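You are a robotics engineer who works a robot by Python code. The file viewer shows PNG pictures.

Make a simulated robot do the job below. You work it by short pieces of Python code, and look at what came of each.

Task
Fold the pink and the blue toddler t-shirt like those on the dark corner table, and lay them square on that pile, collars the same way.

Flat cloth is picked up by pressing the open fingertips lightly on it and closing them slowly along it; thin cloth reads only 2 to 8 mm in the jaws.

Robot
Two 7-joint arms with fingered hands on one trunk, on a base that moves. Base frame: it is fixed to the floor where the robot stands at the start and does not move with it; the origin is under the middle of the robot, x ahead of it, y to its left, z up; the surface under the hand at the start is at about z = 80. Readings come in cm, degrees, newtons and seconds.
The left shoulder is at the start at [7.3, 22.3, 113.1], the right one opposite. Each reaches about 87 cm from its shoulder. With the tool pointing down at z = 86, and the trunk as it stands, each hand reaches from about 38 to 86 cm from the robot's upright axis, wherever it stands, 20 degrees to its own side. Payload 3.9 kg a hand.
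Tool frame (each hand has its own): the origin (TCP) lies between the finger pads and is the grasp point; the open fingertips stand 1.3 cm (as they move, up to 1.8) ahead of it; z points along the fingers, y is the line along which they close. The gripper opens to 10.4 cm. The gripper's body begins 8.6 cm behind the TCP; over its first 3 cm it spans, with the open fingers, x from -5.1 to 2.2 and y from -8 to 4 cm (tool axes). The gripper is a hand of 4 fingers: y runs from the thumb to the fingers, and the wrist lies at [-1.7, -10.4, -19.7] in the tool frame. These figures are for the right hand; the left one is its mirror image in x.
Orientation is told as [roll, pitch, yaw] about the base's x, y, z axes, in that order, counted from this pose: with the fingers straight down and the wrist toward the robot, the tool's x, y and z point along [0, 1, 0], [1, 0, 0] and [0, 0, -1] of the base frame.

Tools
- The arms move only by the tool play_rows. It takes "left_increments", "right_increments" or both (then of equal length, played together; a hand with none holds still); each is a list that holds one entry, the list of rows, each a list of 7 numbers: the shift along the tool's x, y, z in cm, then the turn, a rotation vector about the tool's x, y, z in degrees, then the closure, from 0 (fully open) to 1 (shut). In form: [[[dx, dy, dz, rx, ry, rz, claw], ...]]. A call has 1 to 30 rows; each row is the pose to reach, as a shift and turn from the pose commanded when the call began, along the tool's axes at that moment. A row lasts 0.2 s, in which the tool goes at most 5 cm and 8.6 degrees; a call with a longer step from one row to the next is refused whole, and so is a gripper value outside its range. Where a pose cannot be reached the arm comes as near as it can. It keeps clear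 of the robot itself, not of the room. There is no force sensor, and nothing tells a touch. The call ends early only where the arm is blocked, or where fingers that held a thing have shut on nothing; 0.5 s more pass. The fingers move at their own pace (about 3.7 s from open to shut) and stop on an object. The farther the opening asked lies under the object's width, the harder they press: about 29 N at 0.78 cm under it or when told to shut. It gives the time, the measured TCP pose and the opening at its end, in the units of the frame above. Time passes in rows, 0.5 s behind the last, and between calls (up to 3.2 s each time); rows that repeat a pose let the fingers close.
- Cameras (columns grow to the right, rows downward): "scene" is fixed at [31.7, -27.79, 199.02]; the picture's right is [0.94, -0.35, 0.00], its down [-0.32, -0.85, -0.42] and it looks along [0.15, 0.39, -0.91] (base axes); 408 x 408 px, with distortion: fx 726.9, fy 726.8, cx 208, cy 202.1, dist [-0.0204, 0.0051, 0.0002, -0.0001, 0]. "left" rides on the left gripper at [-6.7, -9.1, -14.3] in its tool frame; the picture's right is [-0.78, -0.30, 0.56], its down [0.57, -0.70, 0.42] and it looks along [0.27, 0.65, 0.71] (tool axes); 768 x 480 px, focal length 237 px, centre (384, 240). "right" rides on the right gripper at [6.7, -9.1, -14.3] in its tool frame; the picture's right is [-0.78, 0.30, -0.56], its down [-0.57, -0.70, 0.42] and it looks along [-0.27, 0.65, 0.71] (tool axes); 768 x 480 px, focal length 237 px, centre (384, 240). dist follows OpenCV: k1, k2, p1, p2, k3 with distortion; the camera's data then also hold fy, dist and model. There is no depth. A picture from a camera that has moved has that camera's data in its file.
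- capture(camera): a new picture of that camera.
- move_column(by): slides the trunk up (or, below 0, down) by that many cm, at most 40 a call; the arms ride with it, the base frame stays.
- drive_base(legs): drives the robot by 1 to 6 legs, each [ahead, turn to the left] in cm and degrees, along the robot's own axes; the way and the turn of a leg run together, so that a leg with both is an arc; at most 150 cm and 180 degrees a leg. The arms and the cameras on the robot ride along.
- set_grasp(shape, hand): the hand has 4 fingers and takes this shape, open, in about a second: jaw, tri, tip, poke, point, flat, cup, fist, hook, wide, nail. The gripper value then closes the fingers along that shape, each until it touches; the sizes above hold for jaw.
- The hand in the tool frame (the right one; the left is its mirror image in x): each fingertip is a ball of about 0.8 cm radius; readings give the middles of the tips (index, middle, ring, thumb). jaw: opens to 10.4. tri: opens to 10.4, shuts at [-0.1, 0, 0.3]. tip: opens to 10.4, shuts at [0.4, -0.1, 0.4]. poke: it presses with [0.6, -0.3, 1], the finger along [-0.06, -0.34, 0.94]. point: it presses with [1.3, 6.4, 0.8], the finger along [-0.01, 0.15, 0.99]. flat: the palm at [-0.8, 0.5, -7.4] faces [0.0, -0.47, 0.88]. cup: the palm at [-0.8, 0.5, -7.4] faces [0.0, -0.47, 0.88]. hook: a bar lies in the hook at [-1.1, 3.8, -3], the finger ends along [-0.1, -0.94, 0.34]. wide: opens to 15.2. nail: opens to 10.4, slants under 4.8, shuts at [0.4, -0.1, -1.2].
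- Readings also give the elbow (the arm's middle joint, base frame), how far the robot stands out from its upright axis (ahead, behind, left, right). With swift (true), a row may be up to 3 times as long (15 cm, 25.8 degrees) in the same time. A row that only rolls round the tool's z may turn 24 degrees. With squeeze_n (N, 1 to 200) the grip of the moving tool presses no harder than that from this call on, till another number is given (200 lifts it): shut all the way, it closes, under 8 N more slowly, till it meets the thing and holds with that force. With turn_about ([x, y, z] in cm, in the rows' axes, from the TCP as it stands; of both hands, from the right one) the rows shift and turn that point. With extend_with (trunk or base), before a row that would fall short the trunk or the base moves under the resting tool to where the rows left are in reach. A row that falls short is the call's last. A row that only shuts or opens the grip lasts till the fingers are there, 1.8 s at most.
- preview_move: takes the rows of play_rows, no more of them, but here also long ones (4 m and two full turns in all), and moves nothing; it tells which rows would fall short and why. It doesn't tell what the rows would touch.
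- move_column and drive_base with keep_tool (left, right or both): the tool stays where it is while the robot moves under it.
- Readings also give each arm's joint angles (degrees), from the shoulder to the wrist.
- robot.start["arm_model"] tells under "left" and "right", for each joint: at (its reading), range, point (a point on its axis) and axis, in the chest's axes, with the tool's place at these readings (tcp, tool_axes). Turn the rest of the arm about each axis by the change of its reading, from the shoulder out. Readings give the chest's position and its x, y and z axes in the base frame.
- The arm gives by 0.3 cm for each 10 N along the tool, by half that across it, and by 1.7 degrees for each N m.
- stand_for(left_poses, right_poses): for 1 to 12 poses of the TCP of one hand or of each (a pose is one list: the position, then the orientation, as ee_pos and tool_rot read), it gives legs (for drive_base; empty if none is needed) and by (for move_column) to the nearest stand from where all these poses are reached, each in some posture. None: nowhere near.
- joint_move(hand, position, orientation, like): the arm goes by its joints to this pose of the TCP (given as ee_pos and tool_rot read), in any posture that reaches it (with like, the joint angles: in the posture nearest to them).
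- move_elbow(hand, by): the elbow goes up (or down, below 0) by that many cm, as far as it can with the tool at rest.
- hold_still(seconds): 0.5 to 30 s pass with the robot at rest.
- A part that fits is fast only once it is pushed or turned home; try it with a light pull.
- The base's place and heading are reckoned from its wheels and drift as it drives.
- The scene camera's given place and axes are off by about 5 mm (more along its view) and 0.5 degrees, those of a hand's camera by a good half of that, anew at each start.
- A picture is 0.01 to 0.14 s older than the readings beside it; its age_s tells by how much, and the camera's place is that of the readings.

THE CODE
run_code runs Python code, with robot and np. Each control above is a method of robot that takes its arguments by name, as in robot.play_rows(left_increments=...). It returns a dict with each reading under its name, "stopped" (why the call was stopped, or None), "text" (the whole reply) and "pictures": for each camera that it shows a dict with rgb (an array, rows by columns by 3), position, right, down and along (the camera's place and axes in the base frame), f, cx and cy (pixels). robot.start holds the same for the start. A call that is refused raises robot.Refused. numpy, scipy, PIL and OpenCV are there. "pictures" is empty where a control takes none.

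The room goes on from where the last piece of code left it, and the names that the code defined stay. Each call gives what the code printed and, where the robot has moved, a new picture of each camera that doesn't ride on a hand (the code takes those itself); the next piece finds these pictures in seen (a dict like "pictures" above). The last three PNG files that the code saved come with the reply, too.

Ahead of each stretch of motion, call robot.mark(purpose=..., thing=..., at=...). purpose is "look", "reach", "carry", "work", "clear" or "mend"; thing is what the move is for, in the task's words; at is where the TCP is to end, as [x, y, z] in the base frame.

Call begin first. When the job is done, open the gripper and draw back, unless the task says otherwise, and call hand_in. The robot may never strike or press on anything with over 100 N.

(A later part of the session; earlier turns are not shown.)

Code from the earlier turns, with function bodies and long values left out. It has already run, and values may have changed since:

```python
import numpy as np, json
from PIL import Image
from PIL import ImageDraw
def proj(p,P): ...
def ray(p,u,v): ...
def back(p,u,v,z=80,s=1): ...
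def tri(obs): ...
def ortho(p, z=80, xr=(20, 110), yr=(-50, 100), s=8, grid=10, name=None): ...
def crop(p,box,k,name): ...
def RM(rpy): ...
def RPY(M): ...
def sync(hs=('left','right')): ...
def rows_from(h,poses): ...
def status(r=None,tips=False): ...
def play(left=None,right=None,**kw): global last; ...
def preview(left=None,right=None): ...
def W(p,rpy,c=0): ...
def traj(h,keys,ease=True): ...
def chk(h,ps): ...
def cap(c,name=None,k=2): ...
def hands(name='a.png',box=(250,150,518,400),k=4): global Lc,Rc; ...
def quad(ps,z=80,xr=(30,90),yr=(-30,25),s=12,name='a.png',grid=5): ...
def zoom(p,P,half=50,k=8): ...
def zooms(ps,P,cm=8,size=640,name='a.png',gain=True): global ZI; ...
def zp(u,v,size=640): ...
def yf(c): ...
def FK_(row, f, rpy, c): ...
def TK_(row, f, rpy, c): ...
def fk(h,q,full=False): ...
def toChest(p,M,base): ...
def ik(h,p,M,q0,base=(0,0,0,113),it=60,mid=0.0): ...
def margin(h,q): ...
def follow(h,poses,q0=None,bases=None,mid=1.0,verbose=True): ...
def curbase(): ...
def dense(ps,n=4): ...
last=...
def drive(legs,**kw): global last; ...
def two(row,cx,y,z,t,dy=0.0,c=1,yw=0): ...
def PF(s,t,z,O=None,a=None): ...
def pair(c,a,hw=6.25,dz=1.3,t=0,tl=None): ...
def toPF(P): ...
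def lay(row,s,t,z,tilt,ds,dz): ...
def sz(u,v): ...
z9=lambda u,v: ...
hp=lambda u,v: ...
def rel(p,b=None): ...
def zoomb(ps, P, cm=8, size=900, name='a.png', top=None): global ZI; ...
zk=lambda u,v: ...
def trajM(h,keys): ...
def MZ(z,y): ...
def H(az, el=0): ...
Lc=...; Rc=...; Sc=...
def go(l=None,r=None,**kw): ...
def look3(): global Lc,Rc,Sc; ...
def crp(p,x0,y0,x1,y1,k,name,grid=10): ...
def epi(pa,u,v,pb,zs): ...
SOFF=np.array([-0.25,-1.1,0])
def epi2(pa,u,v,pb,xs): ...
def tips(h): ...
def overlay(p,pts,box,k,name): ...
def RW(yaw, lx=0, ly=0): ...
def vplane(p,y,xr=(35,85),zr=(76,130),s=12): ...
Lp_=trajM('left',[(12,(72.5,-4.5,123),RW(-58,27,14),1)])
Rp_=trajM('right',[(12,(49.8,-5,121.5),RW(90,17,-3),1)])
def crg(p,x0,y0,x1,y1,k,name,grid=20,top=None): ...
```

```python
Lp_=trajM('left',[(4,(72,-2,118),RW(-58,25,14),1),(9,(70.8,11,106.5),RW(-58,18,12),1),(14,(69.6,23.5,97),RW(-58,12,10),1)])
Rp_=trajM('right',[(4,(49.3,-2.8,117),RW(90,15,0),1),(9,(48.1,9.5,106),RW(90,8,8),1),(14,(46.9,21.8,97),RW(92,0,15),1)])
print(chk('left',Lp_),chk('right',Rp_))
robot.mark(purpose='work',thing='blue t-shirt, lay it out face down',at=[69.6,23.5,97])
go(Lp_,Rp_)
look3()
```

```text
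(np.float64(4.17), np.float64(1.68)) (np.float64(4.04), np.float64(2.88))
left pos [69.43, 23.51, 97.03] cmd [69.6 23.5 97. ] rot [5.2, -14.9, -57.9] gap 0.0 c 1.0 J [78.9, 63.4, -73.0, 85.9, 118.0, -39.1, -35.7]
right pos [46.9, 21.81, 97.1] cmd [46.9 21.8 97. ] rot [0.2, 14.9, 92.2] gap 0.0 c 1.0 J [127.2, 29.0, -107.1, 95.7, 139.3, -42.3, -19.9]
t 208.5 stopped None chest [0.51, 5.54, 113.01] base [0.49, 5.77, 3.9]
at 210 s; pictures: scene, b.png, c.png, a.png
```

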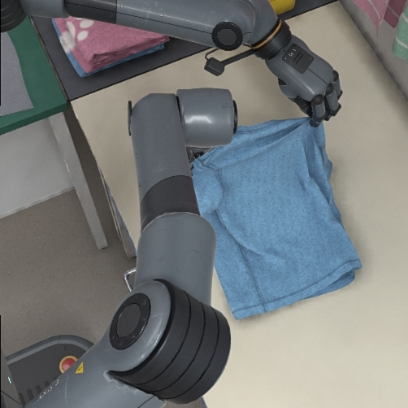

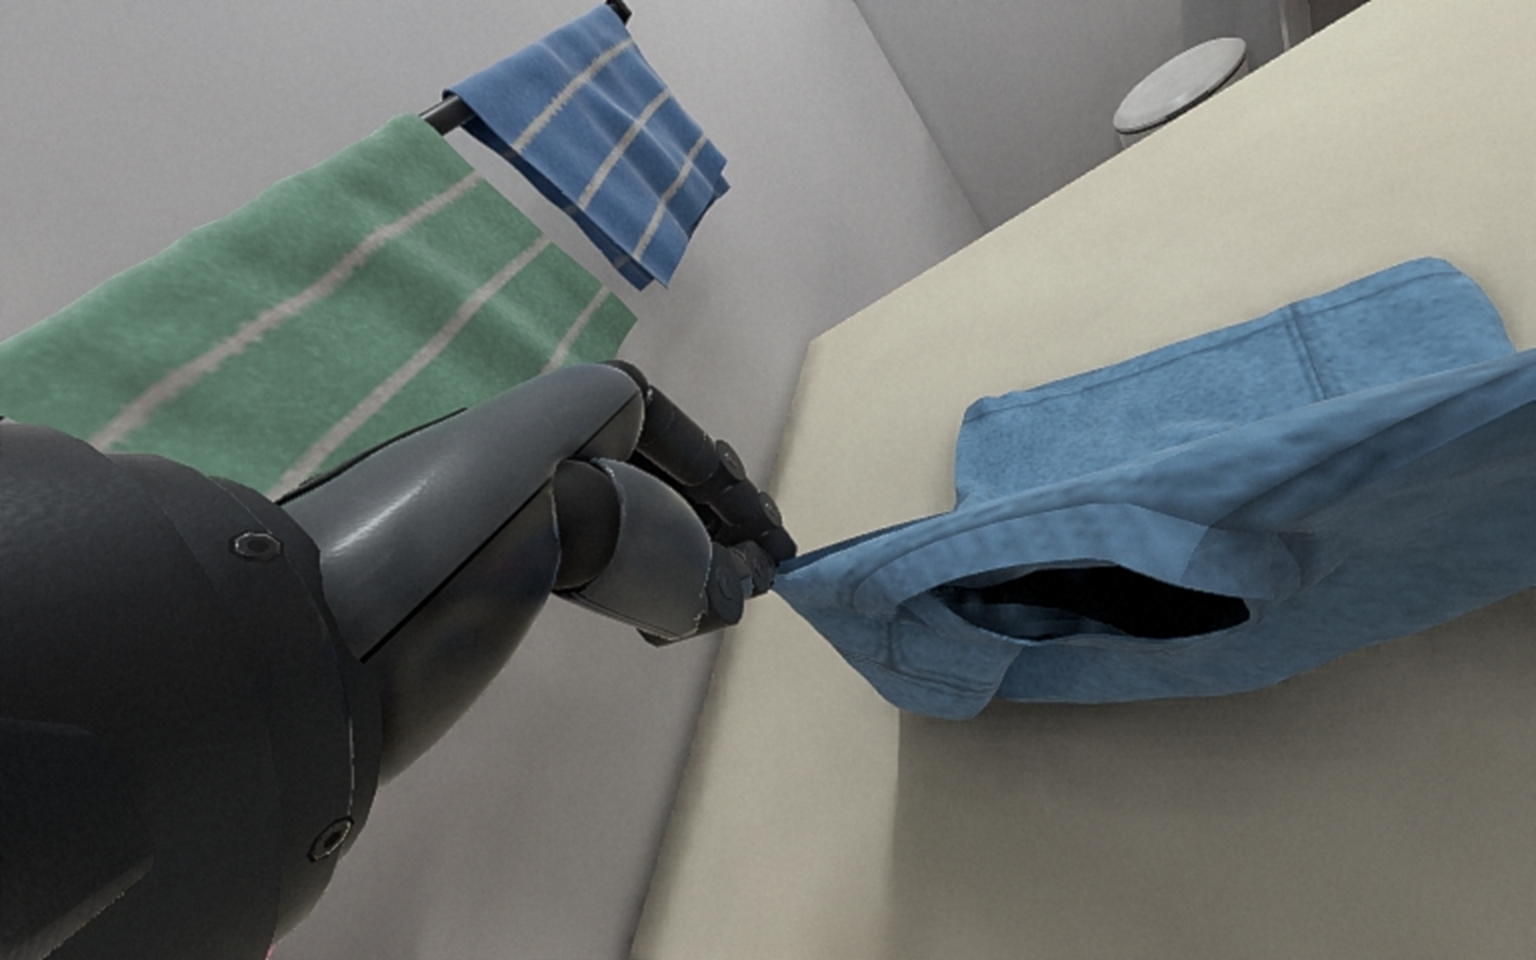

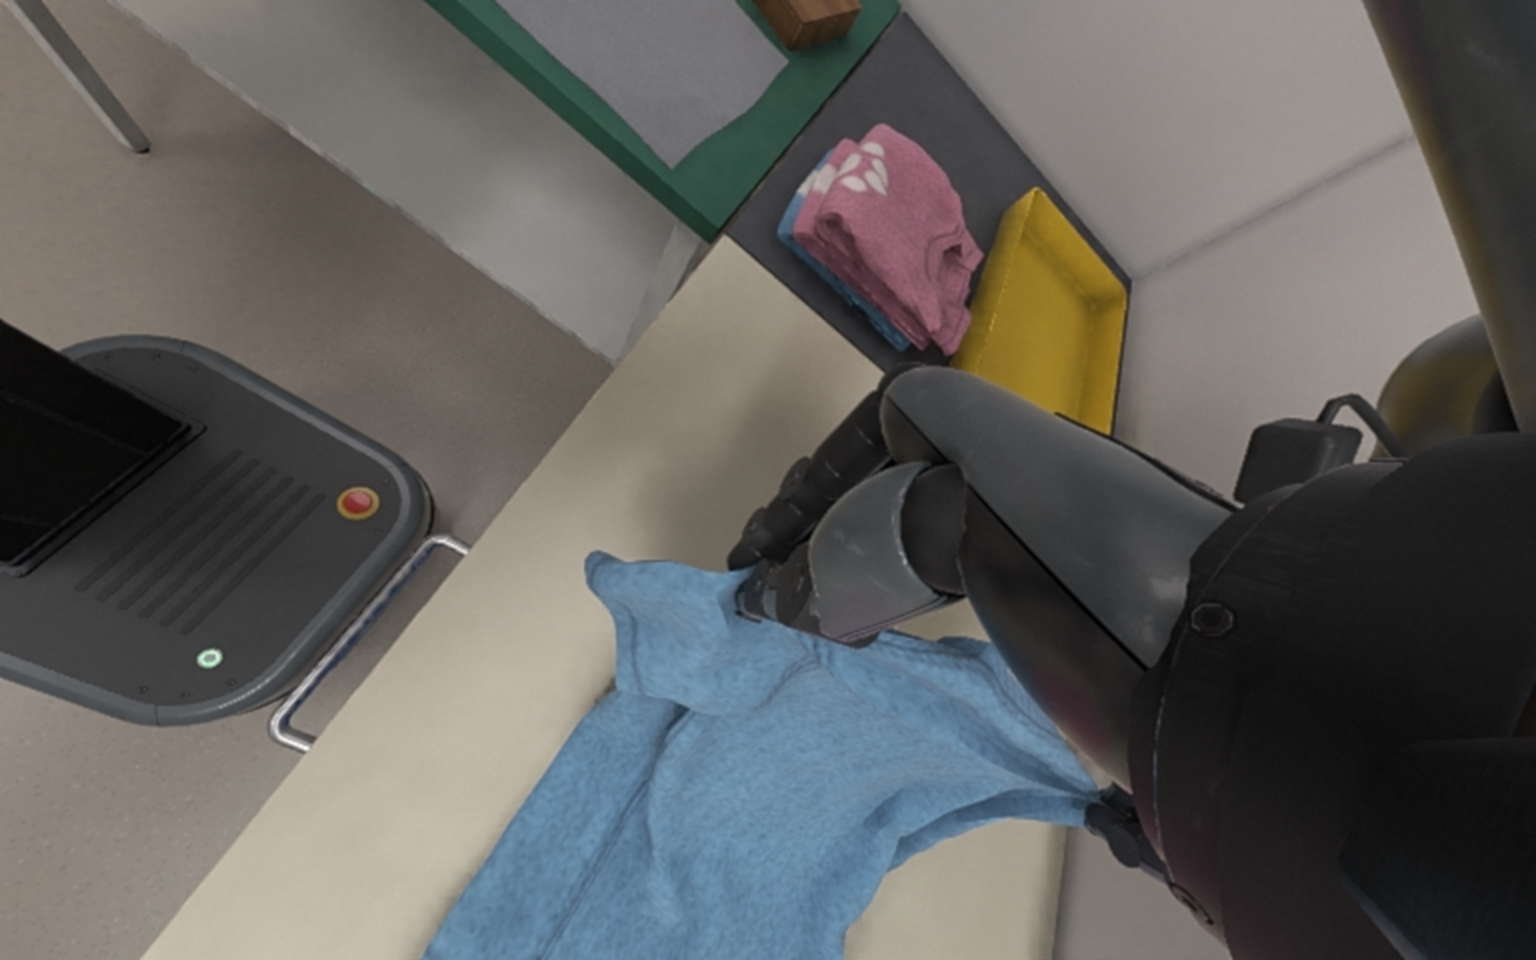

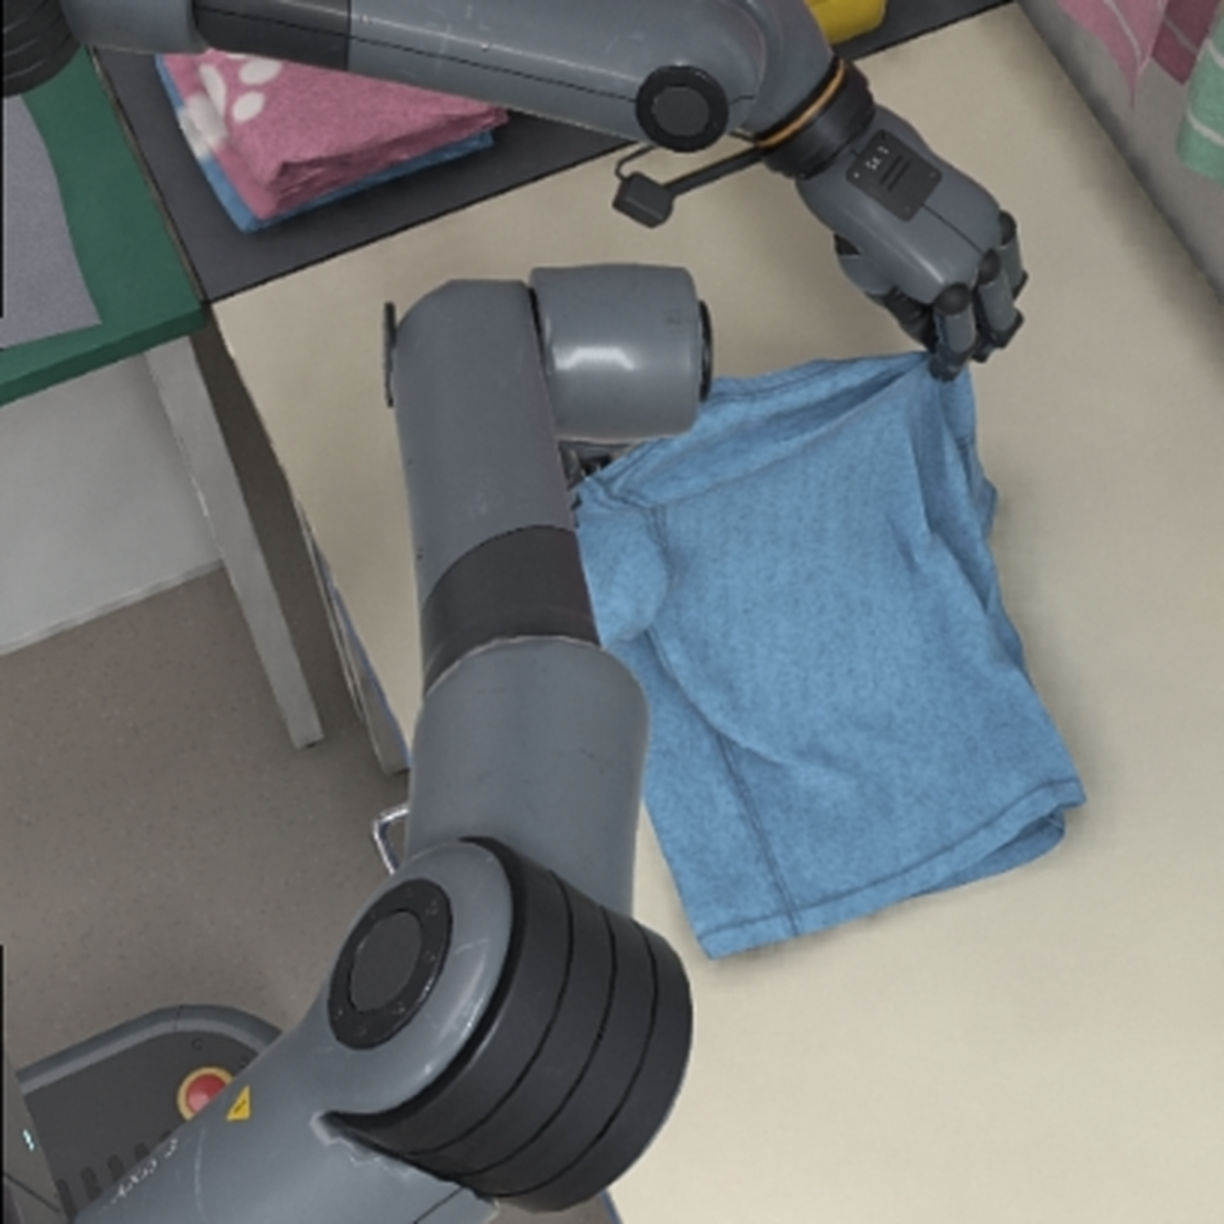

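```python
Ss=dict(Sc); Ss['position']=np.array(Sc['position'])+SOFF
quad([Ss,Rc],z=80.3,xr=(35,90),yr=(-15,40),s=13,name='a.png')
crg(Lc,370,230,660,380,5,'b.png',top=150)
crp(Sc,280,100,370,230,9,'c.png')
print(np.round(Lc['position'],1))
for nm_,(u_,v_) in dict(sl=(484,360),seamx=(445,328),sl3=(510,327)).items():
    print(nm_,[(np.round(back(Lc,u_,v_,z_),1).tolist(),np.round(proj(Ss,back(Lc,u_,v_,z_))).tolist()) for z_ in (94,92,90,88,86,84,82)])
```

```text
[ 56.2  29.6 107.8]
sl [([63.0, 26.9, 94.0], [267.0, 121.0]), ([64.0, 26.5, 92.0], [272.0, 127.0]), ([65.0, 26.1, 90.0], [277.0, 133.0]), ([65.9, 25.7, 88.0], [282.0, 139.0]), ([66.9, 25.3, 86.0], [287.0, 145.0]), ([67.9, 24.9, 84.0], [292.0, 150.0]), ([68.9, 24.6, 82.0], [297.0, 156.0])]
seamx [([65.8, 25.3, 94.0], [285.0, 124.0]), ([67.1, 24.7, 92.0], [293.0, 130.0]), ([68.5, 24.1, 90.0], [301.0, 137.0]), ([69.9, 23.4, 88.0], [308.0, 143.0]), ([71.3, 22.8, 86.0], [315.0, 149.0]), ([72.7, 22.2, 84.0], [322.0, 155.0]), ([74.1, 21.6, 82.0], [329.0, 160.0])]
sl3 [([61.6, 25.0, 94.0], [263.0, 133.0]), ([62.4, 24.4, 92.0], [268.0, 140.0]), ([63.2, 23.7, 90.0], [273.0, 148.0]), ([64.0, 23.0, 88.0], [278.0, 155.0]), ([64.8, 22.4, 86.0], [283.0, 162.0]), ([65.6, 21.7, 84.0], [287.0, 169.0]), ([66.4, 21.0, 82.0], [292.0, 176.0])]
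at 210 s; pictures: a.png, b.png, c.png
```

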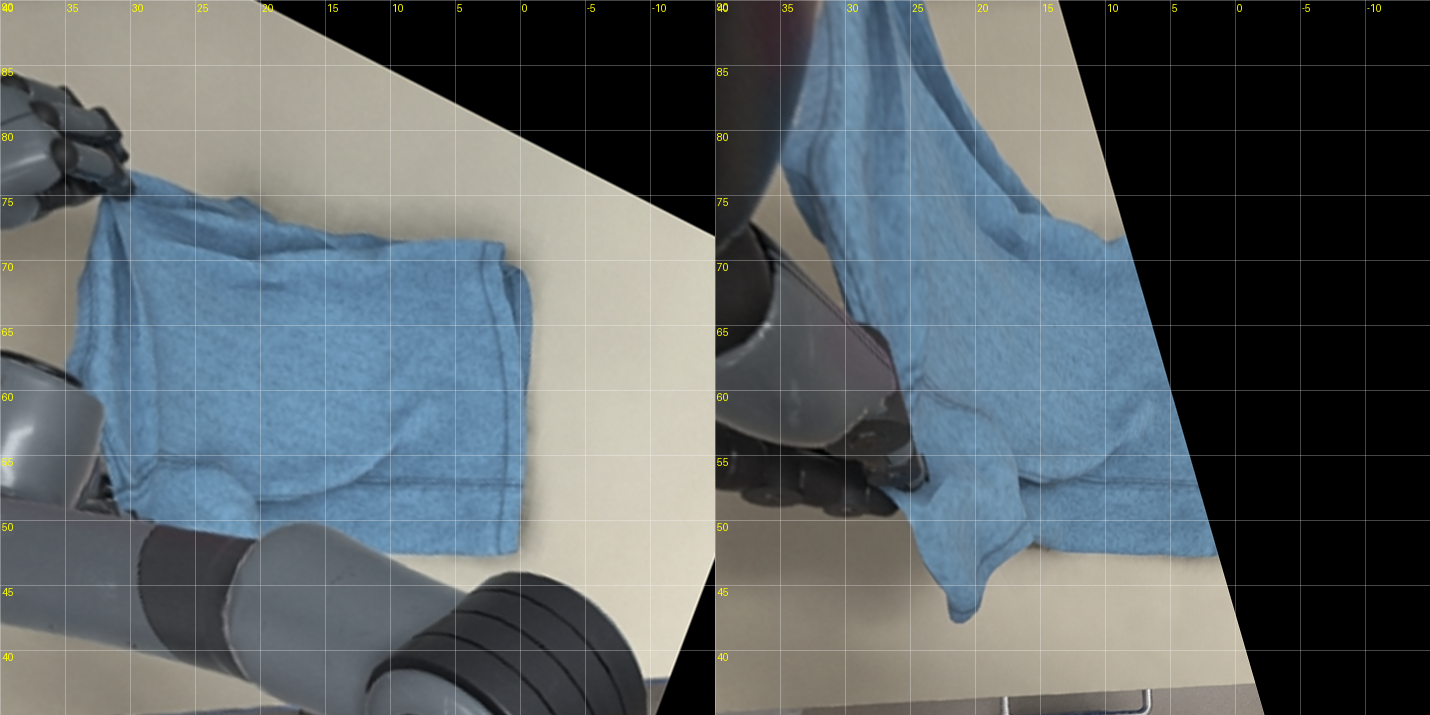

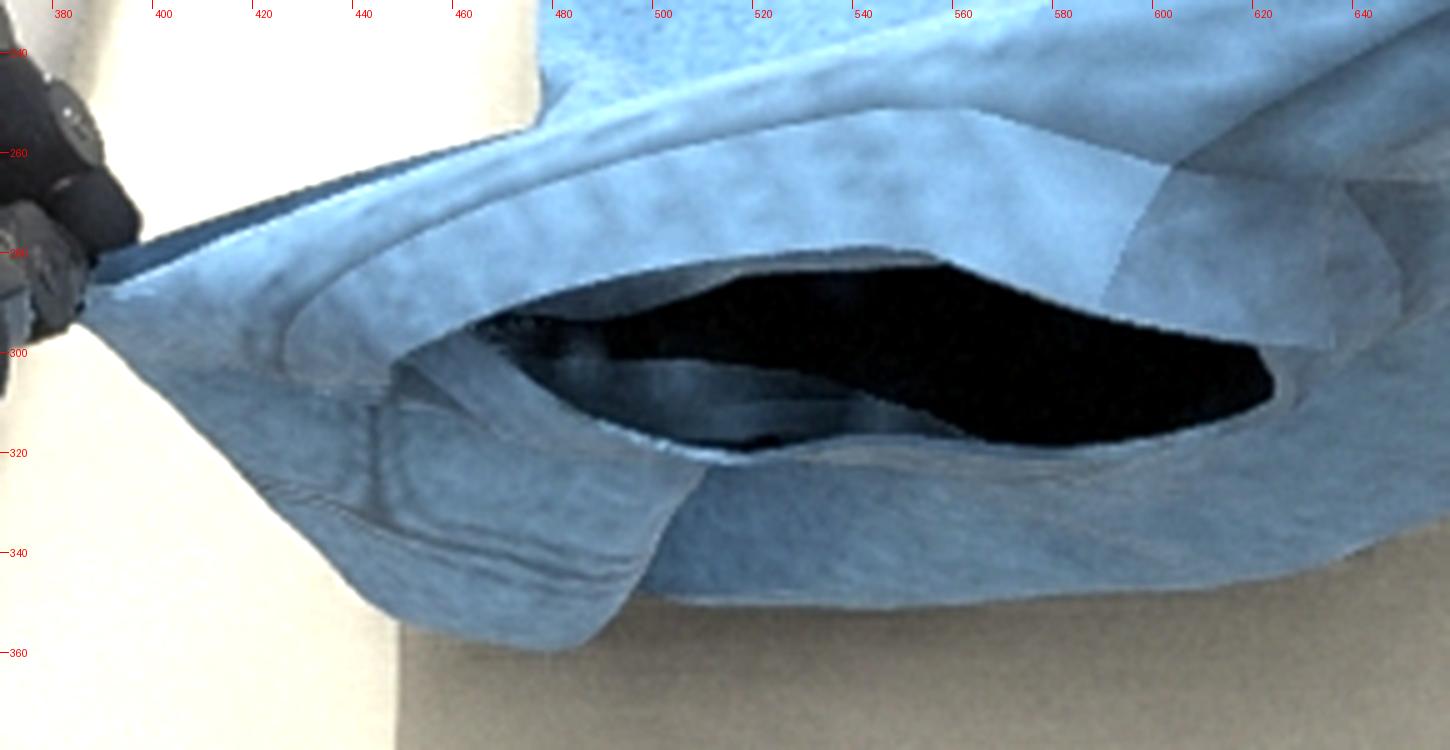

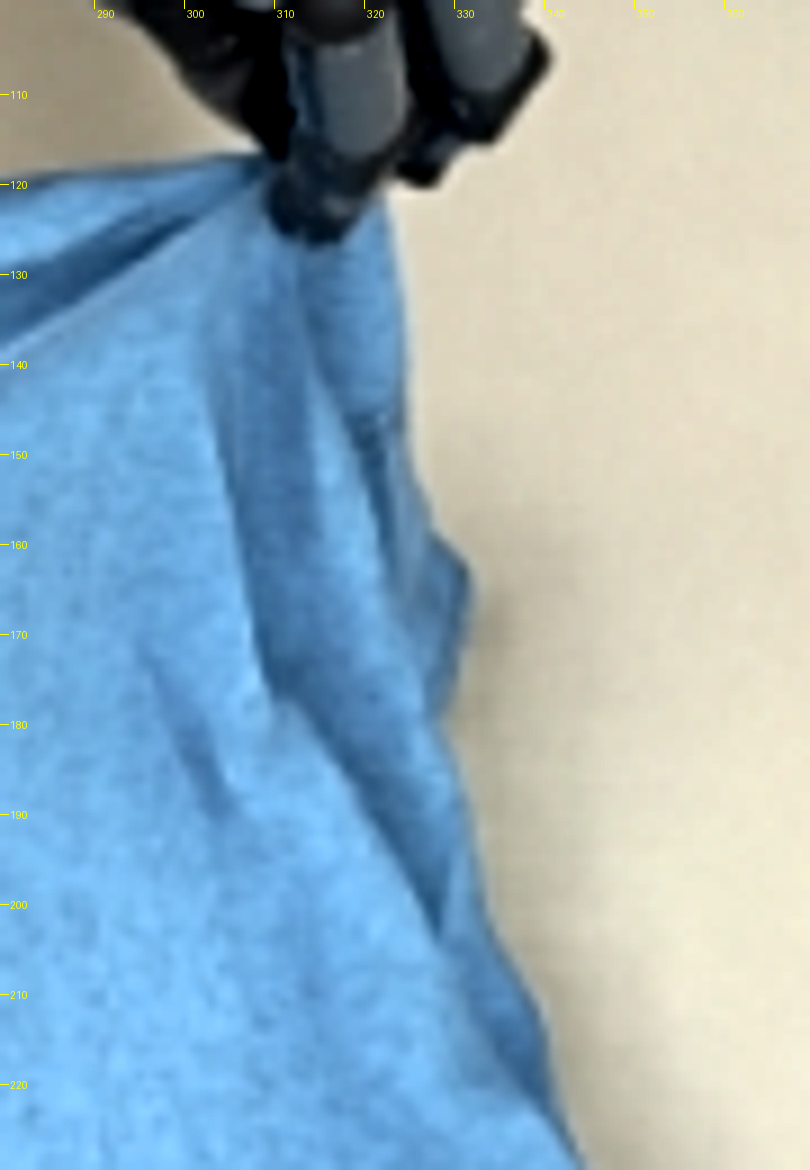

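```python
Lp_=trajM('left',[(4,(65,23.5,93),RW(-62,6,10),1),(9,(58.5,22.5,86),RW(-68,0,10),1)])
Rp_=trajM('right',[(9,(42,19.5,97),RW(92,8,8),1)])
print(chk('left',Lp_),chk('right',Rp_))
robot.mark(purpose='work',thing='blue t-shirt, roll its far sleeve out',at=[58.5,22.5,86])
go(Lp_,Rp_)
look3()
```

```text
(np.float64(2.52), np.float64(2.37)) (np.float64(0.9), np.float64(1.76))
left pos [58.42, 22.55, 86.04] cmd [58.5 22.5 86. ] rot [-3.7, -9.4, -67.9] gap 0.0 c 1.0 J [68.4, 67.6, -74.0, 97.4, 123.5, -42.5, -45.4]
right pos [41.87, 19.47, 97.05] cmd [42.  19.5 97. ] rot [-7.8, 8.4, 91.9] gap 0.0 c 1.0 J [141.7, 35.3, -116.6, 119.2, 134.5, -19.0, -11.7]
t 211.8 stopped None chest [0.49, 5.55, 112.97] base [0.49, 5.77, 3.9]
at 212 s; pictures: scene, b.png, c.png, a.png
```

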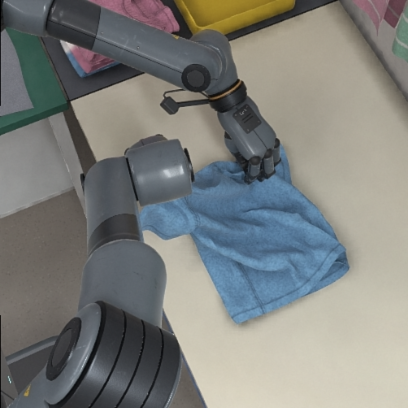

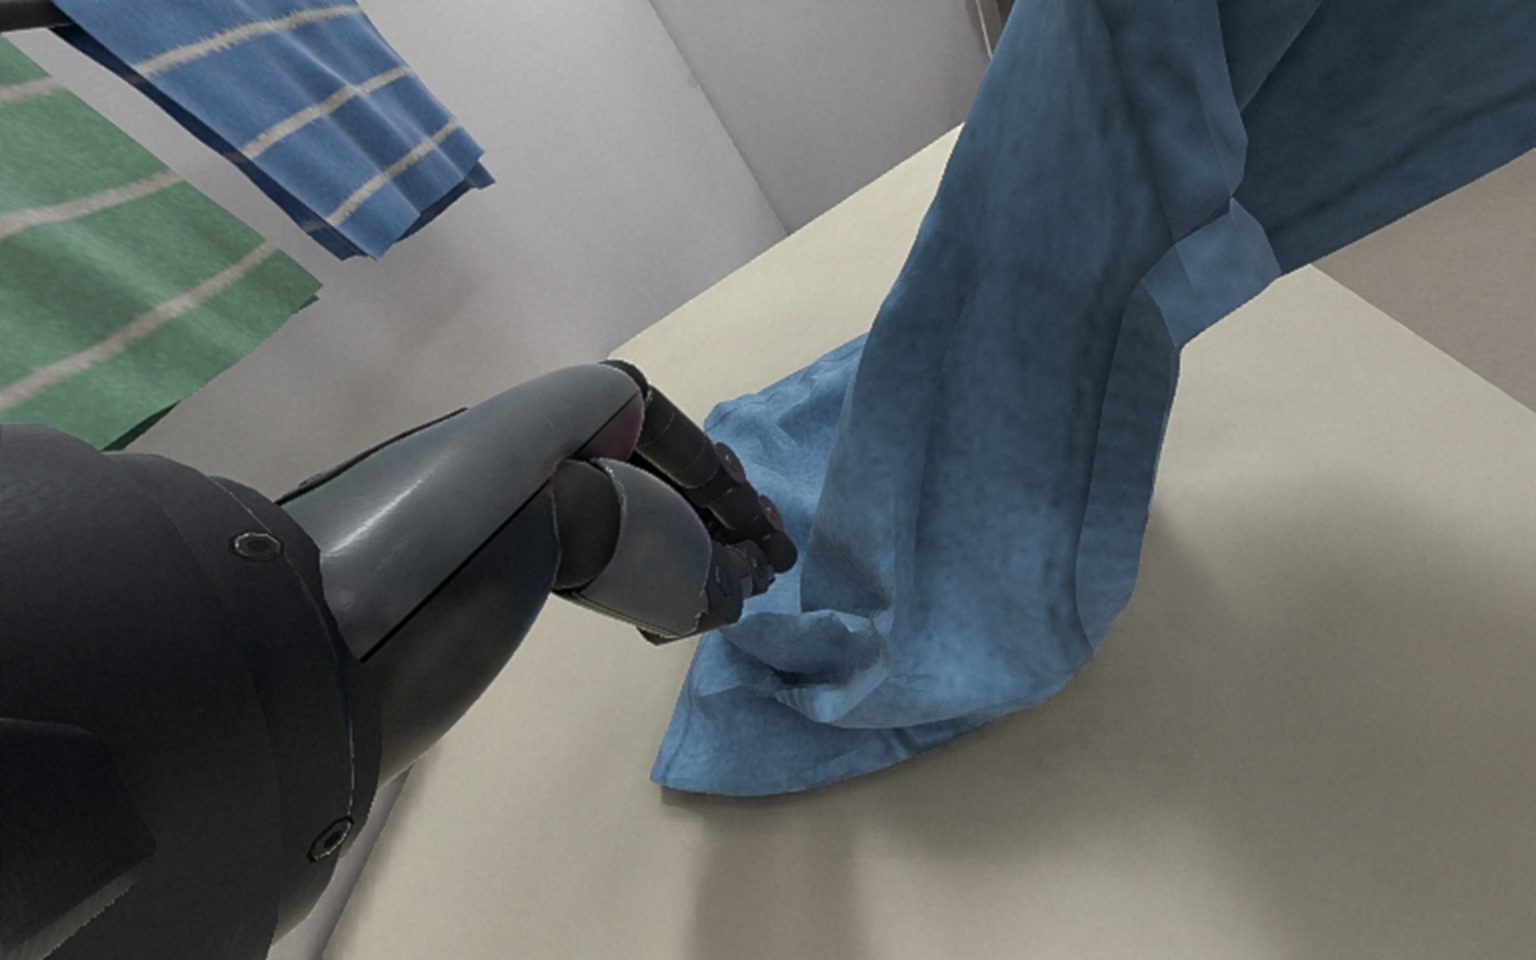

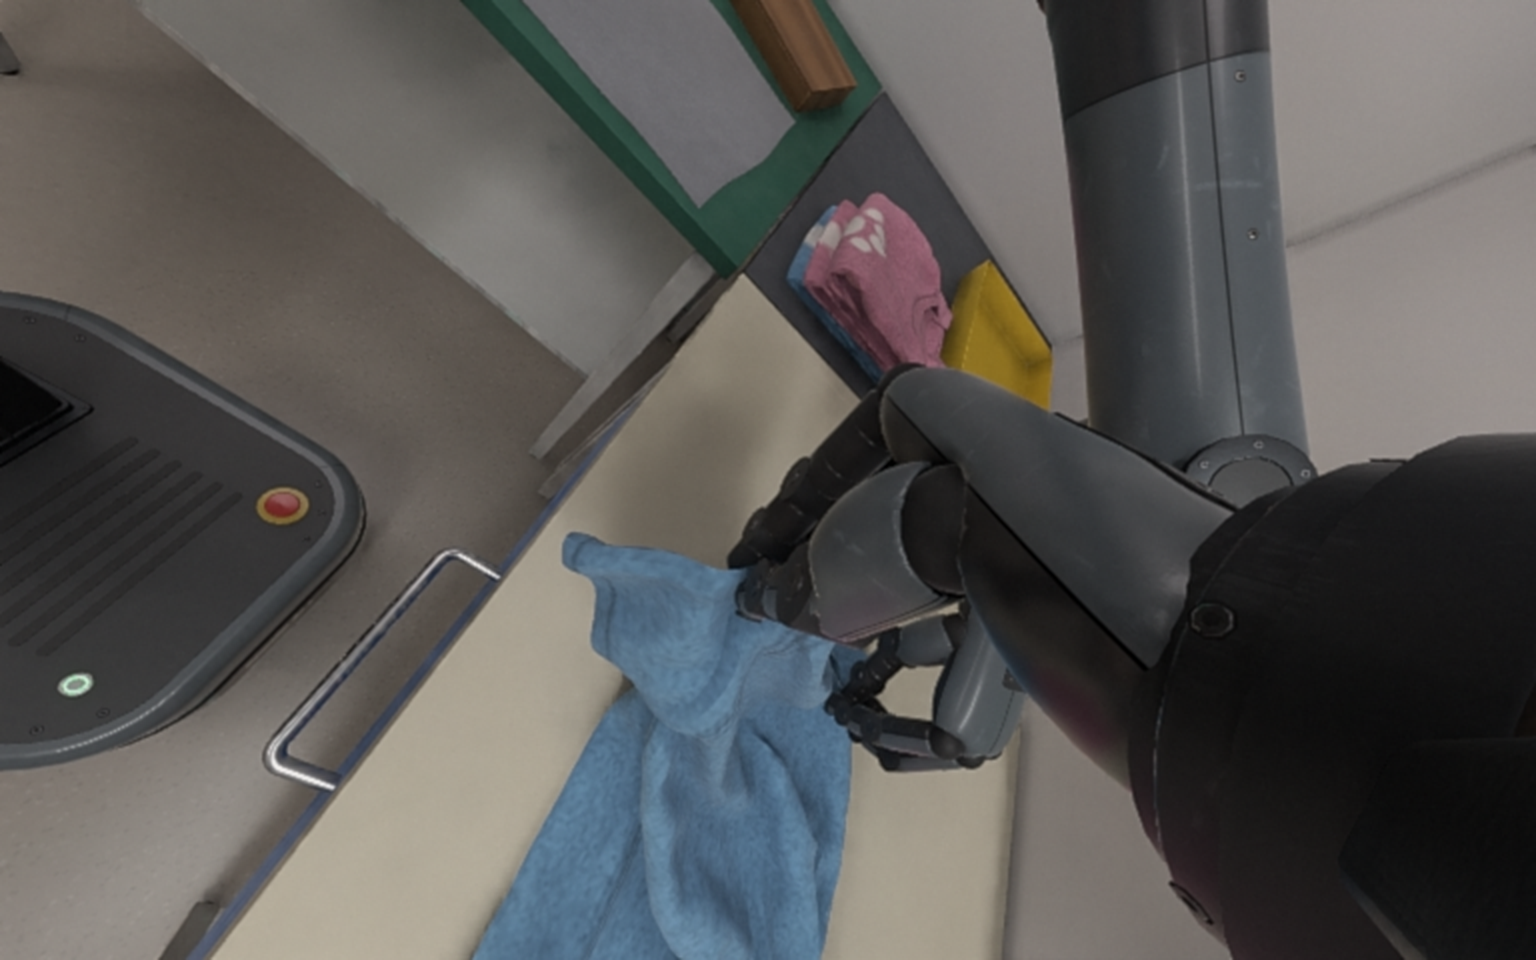

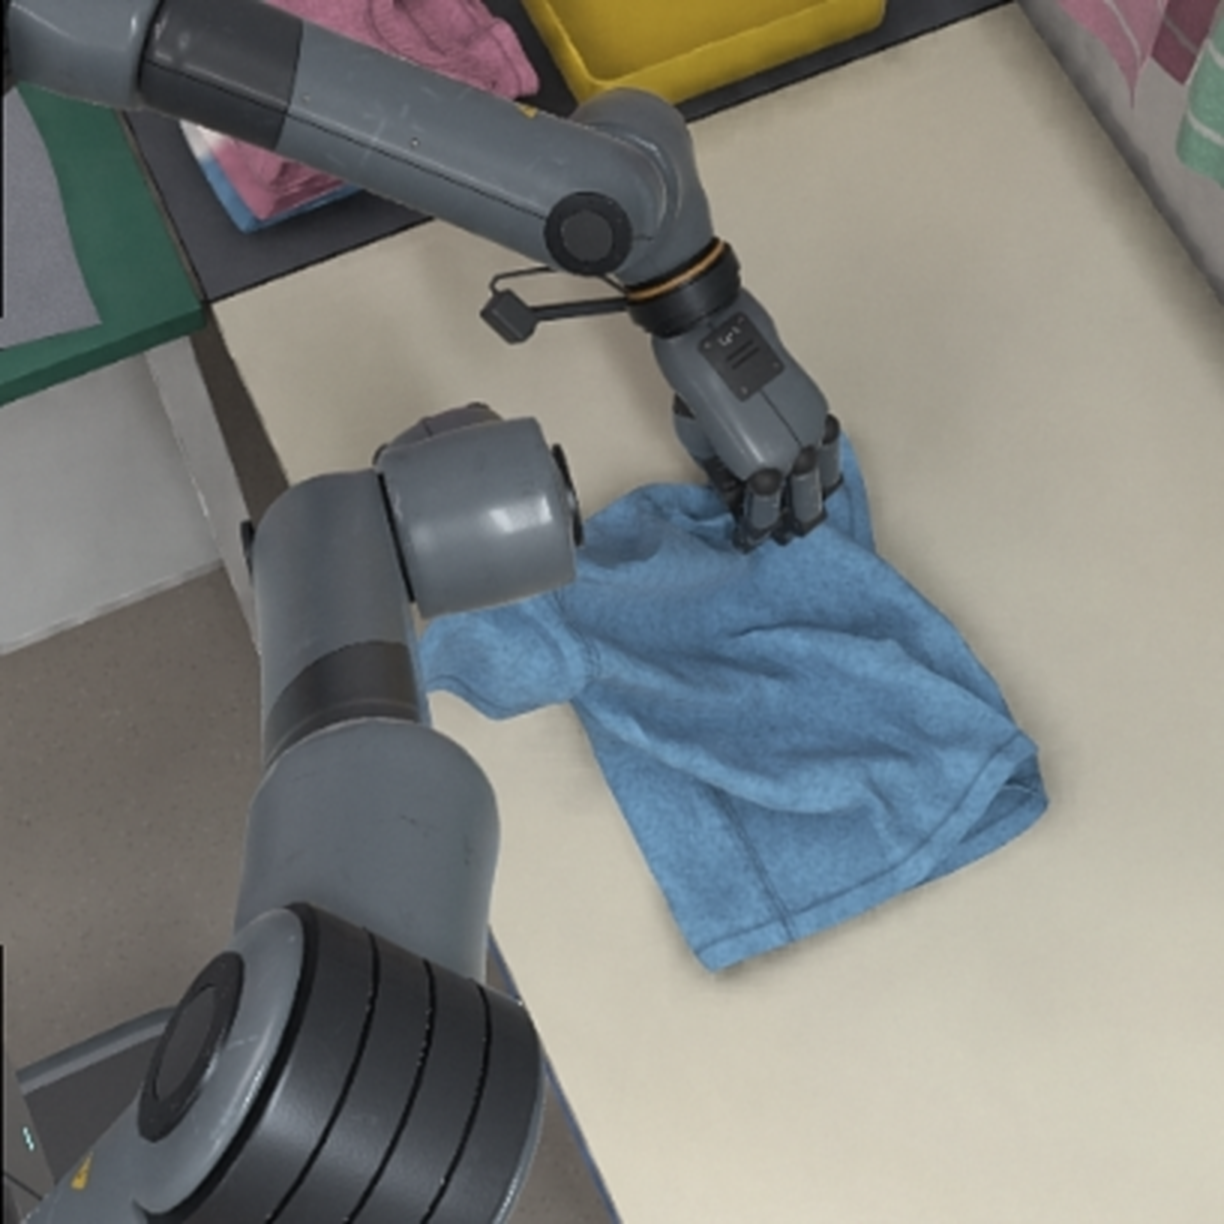

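```python
Ss=dict(Sc); Ss['position']=np.array(Sc['position'])+SOFF
quad([Ss,Lc],z=80.3,xr=(48,78),yr=(12,42),s=24,name='a.png')
crg(Lc,310,270,560,410,6,'b.png',top=170)
print(last['left_fingertips'])
for nm_,(u_,v_) in dict(tip=(326,391),e1=(380,398),e2=(420,390),seam=(452,378),e3=(490,362),cuff=(345,335),lobe=(412,360),lobe2=(440,365)).items():
    print(nm_,np.round(back(Lc,u_,v_,80.3),1))
```

```text
[[-0.67, 0.46, 0.24], [1.16, 0.74, 0.36], [3.02, 0.48, 0.02], [0.24, 0.28, -0.08]]
tip [68.  28.7 80.3]
e1 [61.8 29.  80.3]
e2 [58.3 28.3 80.3]
seam [55.7 27.5 80.3]
e3 [53.  26.5 80.3]
cuff [67.1 23.7 80.3]
lobe [59.  26.2 80.3]
lobe2 [56.6 26.6 80.3]
at 212 s; pictures: a.png, b.png
```

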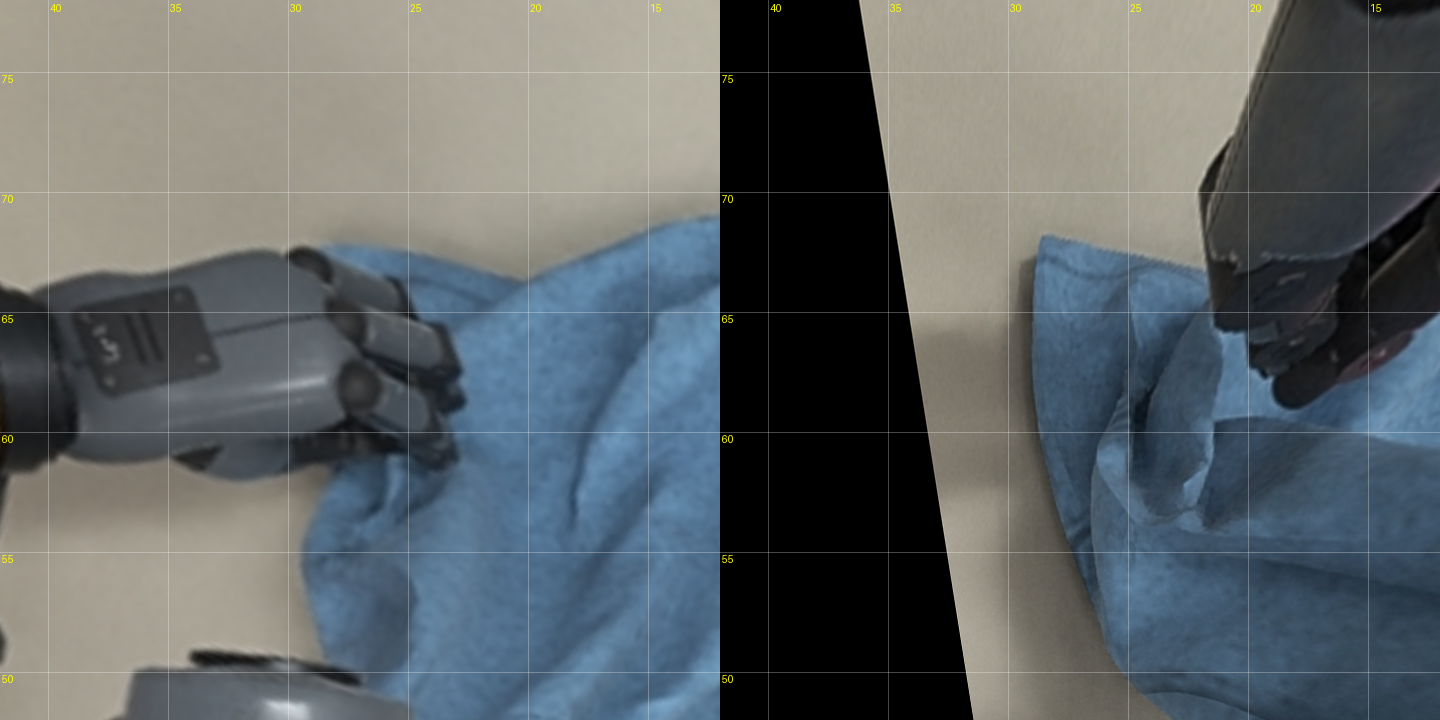

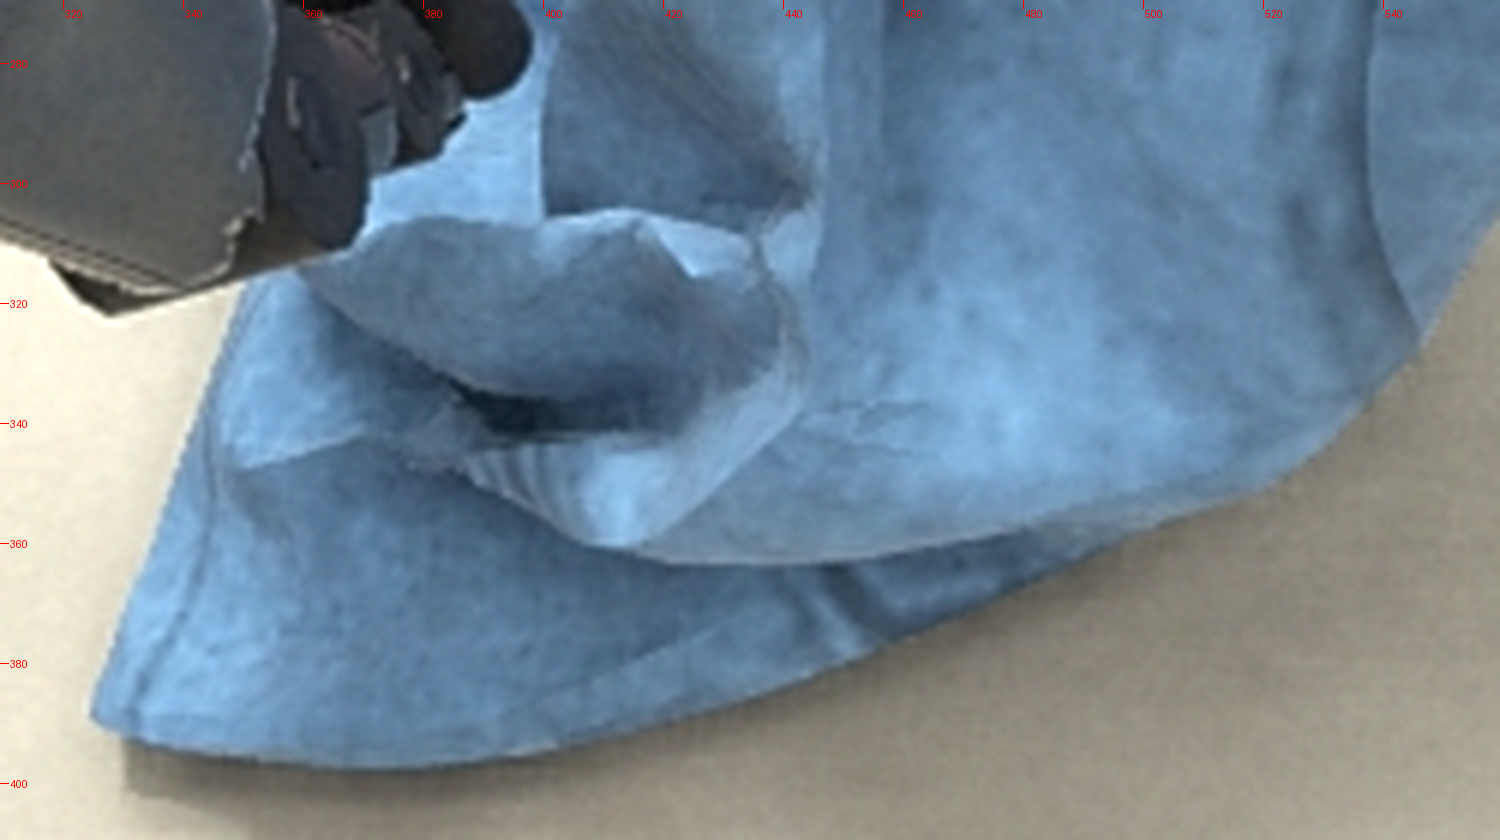

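```python
print(yf(0.78))
Lp_=trajM('left',[(3,(60.8,26,86),RW(-79,0,5),0.8),(6,(62,27.9,82.8),RW(-89,0,0),0.77)])
robot.mark(purpose='mend',thing='blue t-shirt, regrip its far sleeve',at=[62,27.9,80.8])
go(Lp_,None)
Lc=cap('left'); Sc=cap('scene')
Lq=dict(Lc); Lq['cx']=Lc['cx']-4; Lq['cy']=Lc['cy']-3
Ss=dict(Sc); Ss['position']=np.array(Sc['position'])+SOFF
quad([Ss,Lq],z=80.3,xr=(50,74),yr=(16,40),s=30,name='a.png',grid=2)
overlay(Lq,tips('left'),(300,220,500,380),6,'b.png')
print(np.round(tips('left'),1))
```

```text
1.972
left pos [61.94, 27.94, 82.82] cmd [62.  27.9 82.8] rot [-0.2, -0.2, -88.9] gap 2.3 c 0.77 J [70.4, 54.2, -72.4, 71.4, 124.0, -66.4, -72.5]
right pos [41.9, 19.47, 97.05] cmd [42.  19.5 97. ] rot [-7.8, 8.4, 92.0] gap 0.0 c 1.0 J [141.6, 35.6, -116.4, 119.2, 134.6, -19.5, -11.8]
t 213.7 stopped None chest [0.53, 5.54, 112.75] base [0.49, 5.77, 3.9]
[[61.  25.9 82.4]
 [63.1 26.  82.4]
 [65.1 25.9 82.7]
 [62.  29.9 82.5]]
at 214 s; pictures: scene, a.png, b.png
```

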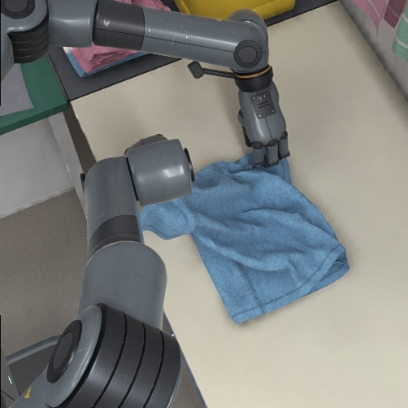

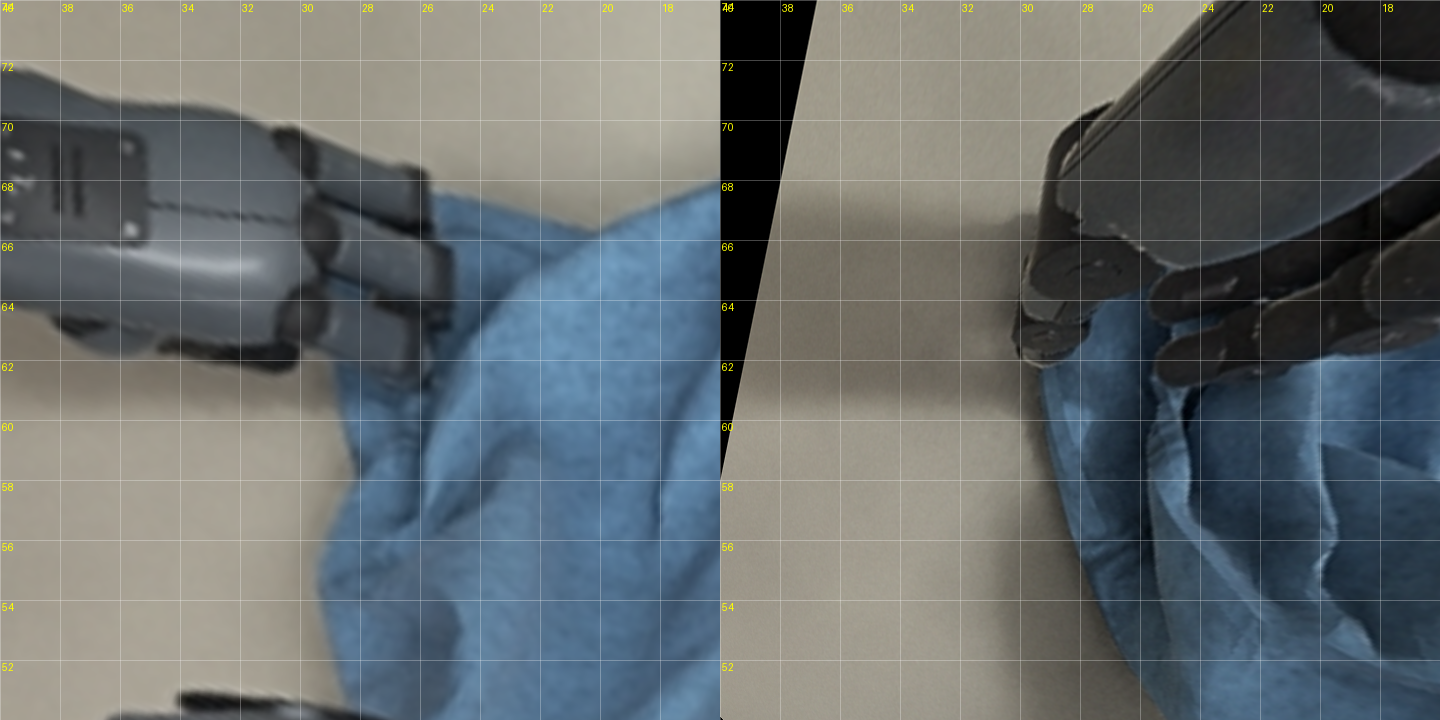

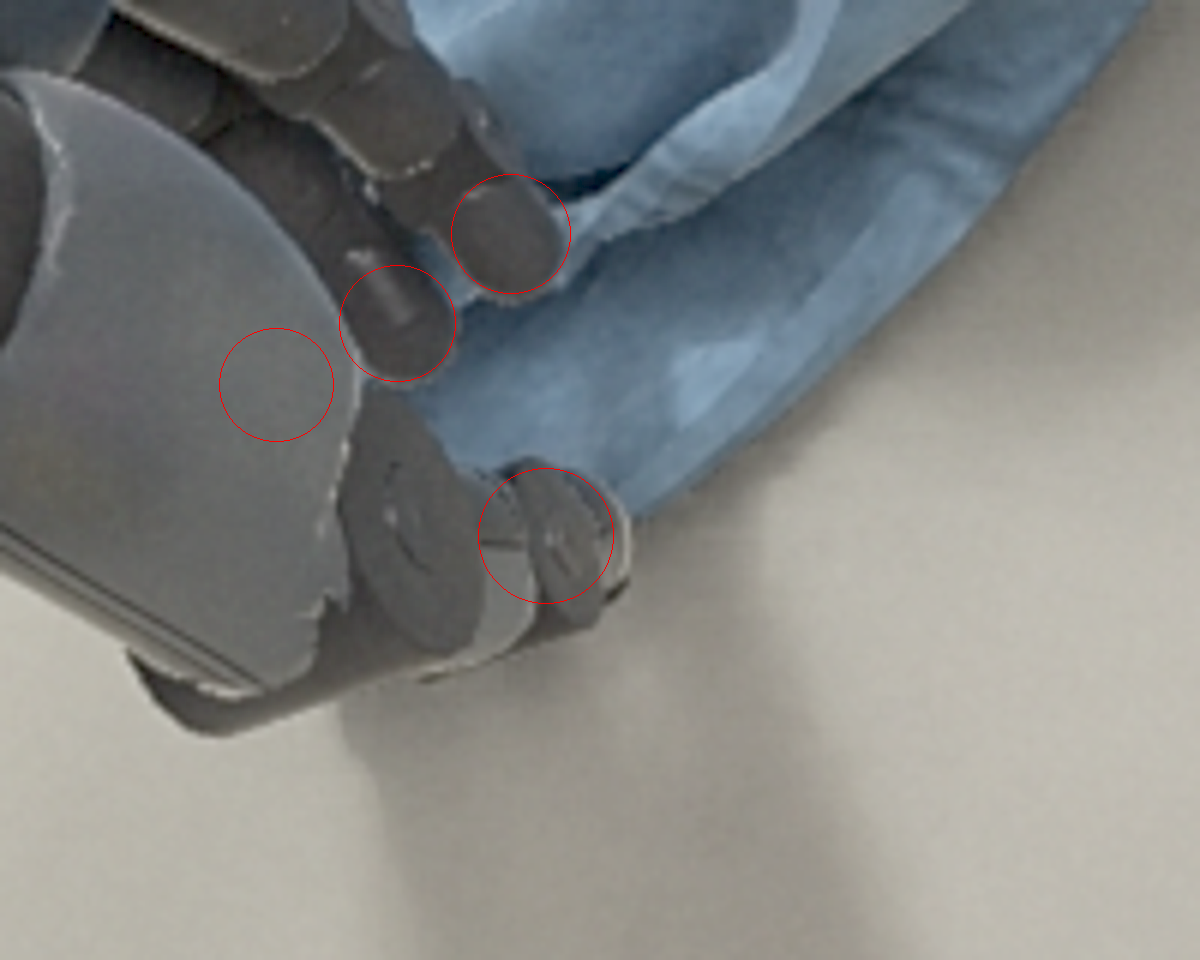

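```python
Lp_=trajM('left',[(3,(62.7,28.1,80.75),RW(-89),0.74),(4,(62.7,28.1,80.72),RW(-89),0.75),(12,(62.7,27.3,80.75),RW(-89),1.0),(14,(62.7,27.3,80.8),RW(-89),1.0),(18,(63.2,27.6,85),RW(-89,0,4),1.0)])
go(Lp_,None)
look3()
print(last['left_fingertips'])
```

```text
left pos [63.15, 27.64, 85.09] cmd [63.2 27.6 85. ] rot [-0.2, -3.9, -88.8] gap 0.67 c 1.0 J [70.5, 52.4, -68.9, 66.5, 126.4, -69.7, -74.7]
right pos [41.88, 19.47, 97.05] cmd [42.  19.5 97. ] rot [-7.8, 8.4, 92.0] gap 0.0 c 1.0 J [141.6, 35.2, -116.7, 119.2, 134.5, -19.0, -11.7]
t 218.7 stopped None chest [0.51, 5.56, 113.06] base [0.49, 5.77, 3.9]
[[-0.77, 1.16, 0.32], [1.08, 1.01, 0.28], [2.99, 0.68, 0.08], [0.09, -0.15, -0.17]]
at 219 s; pictures: scene, b.png, c.png, a.png
```

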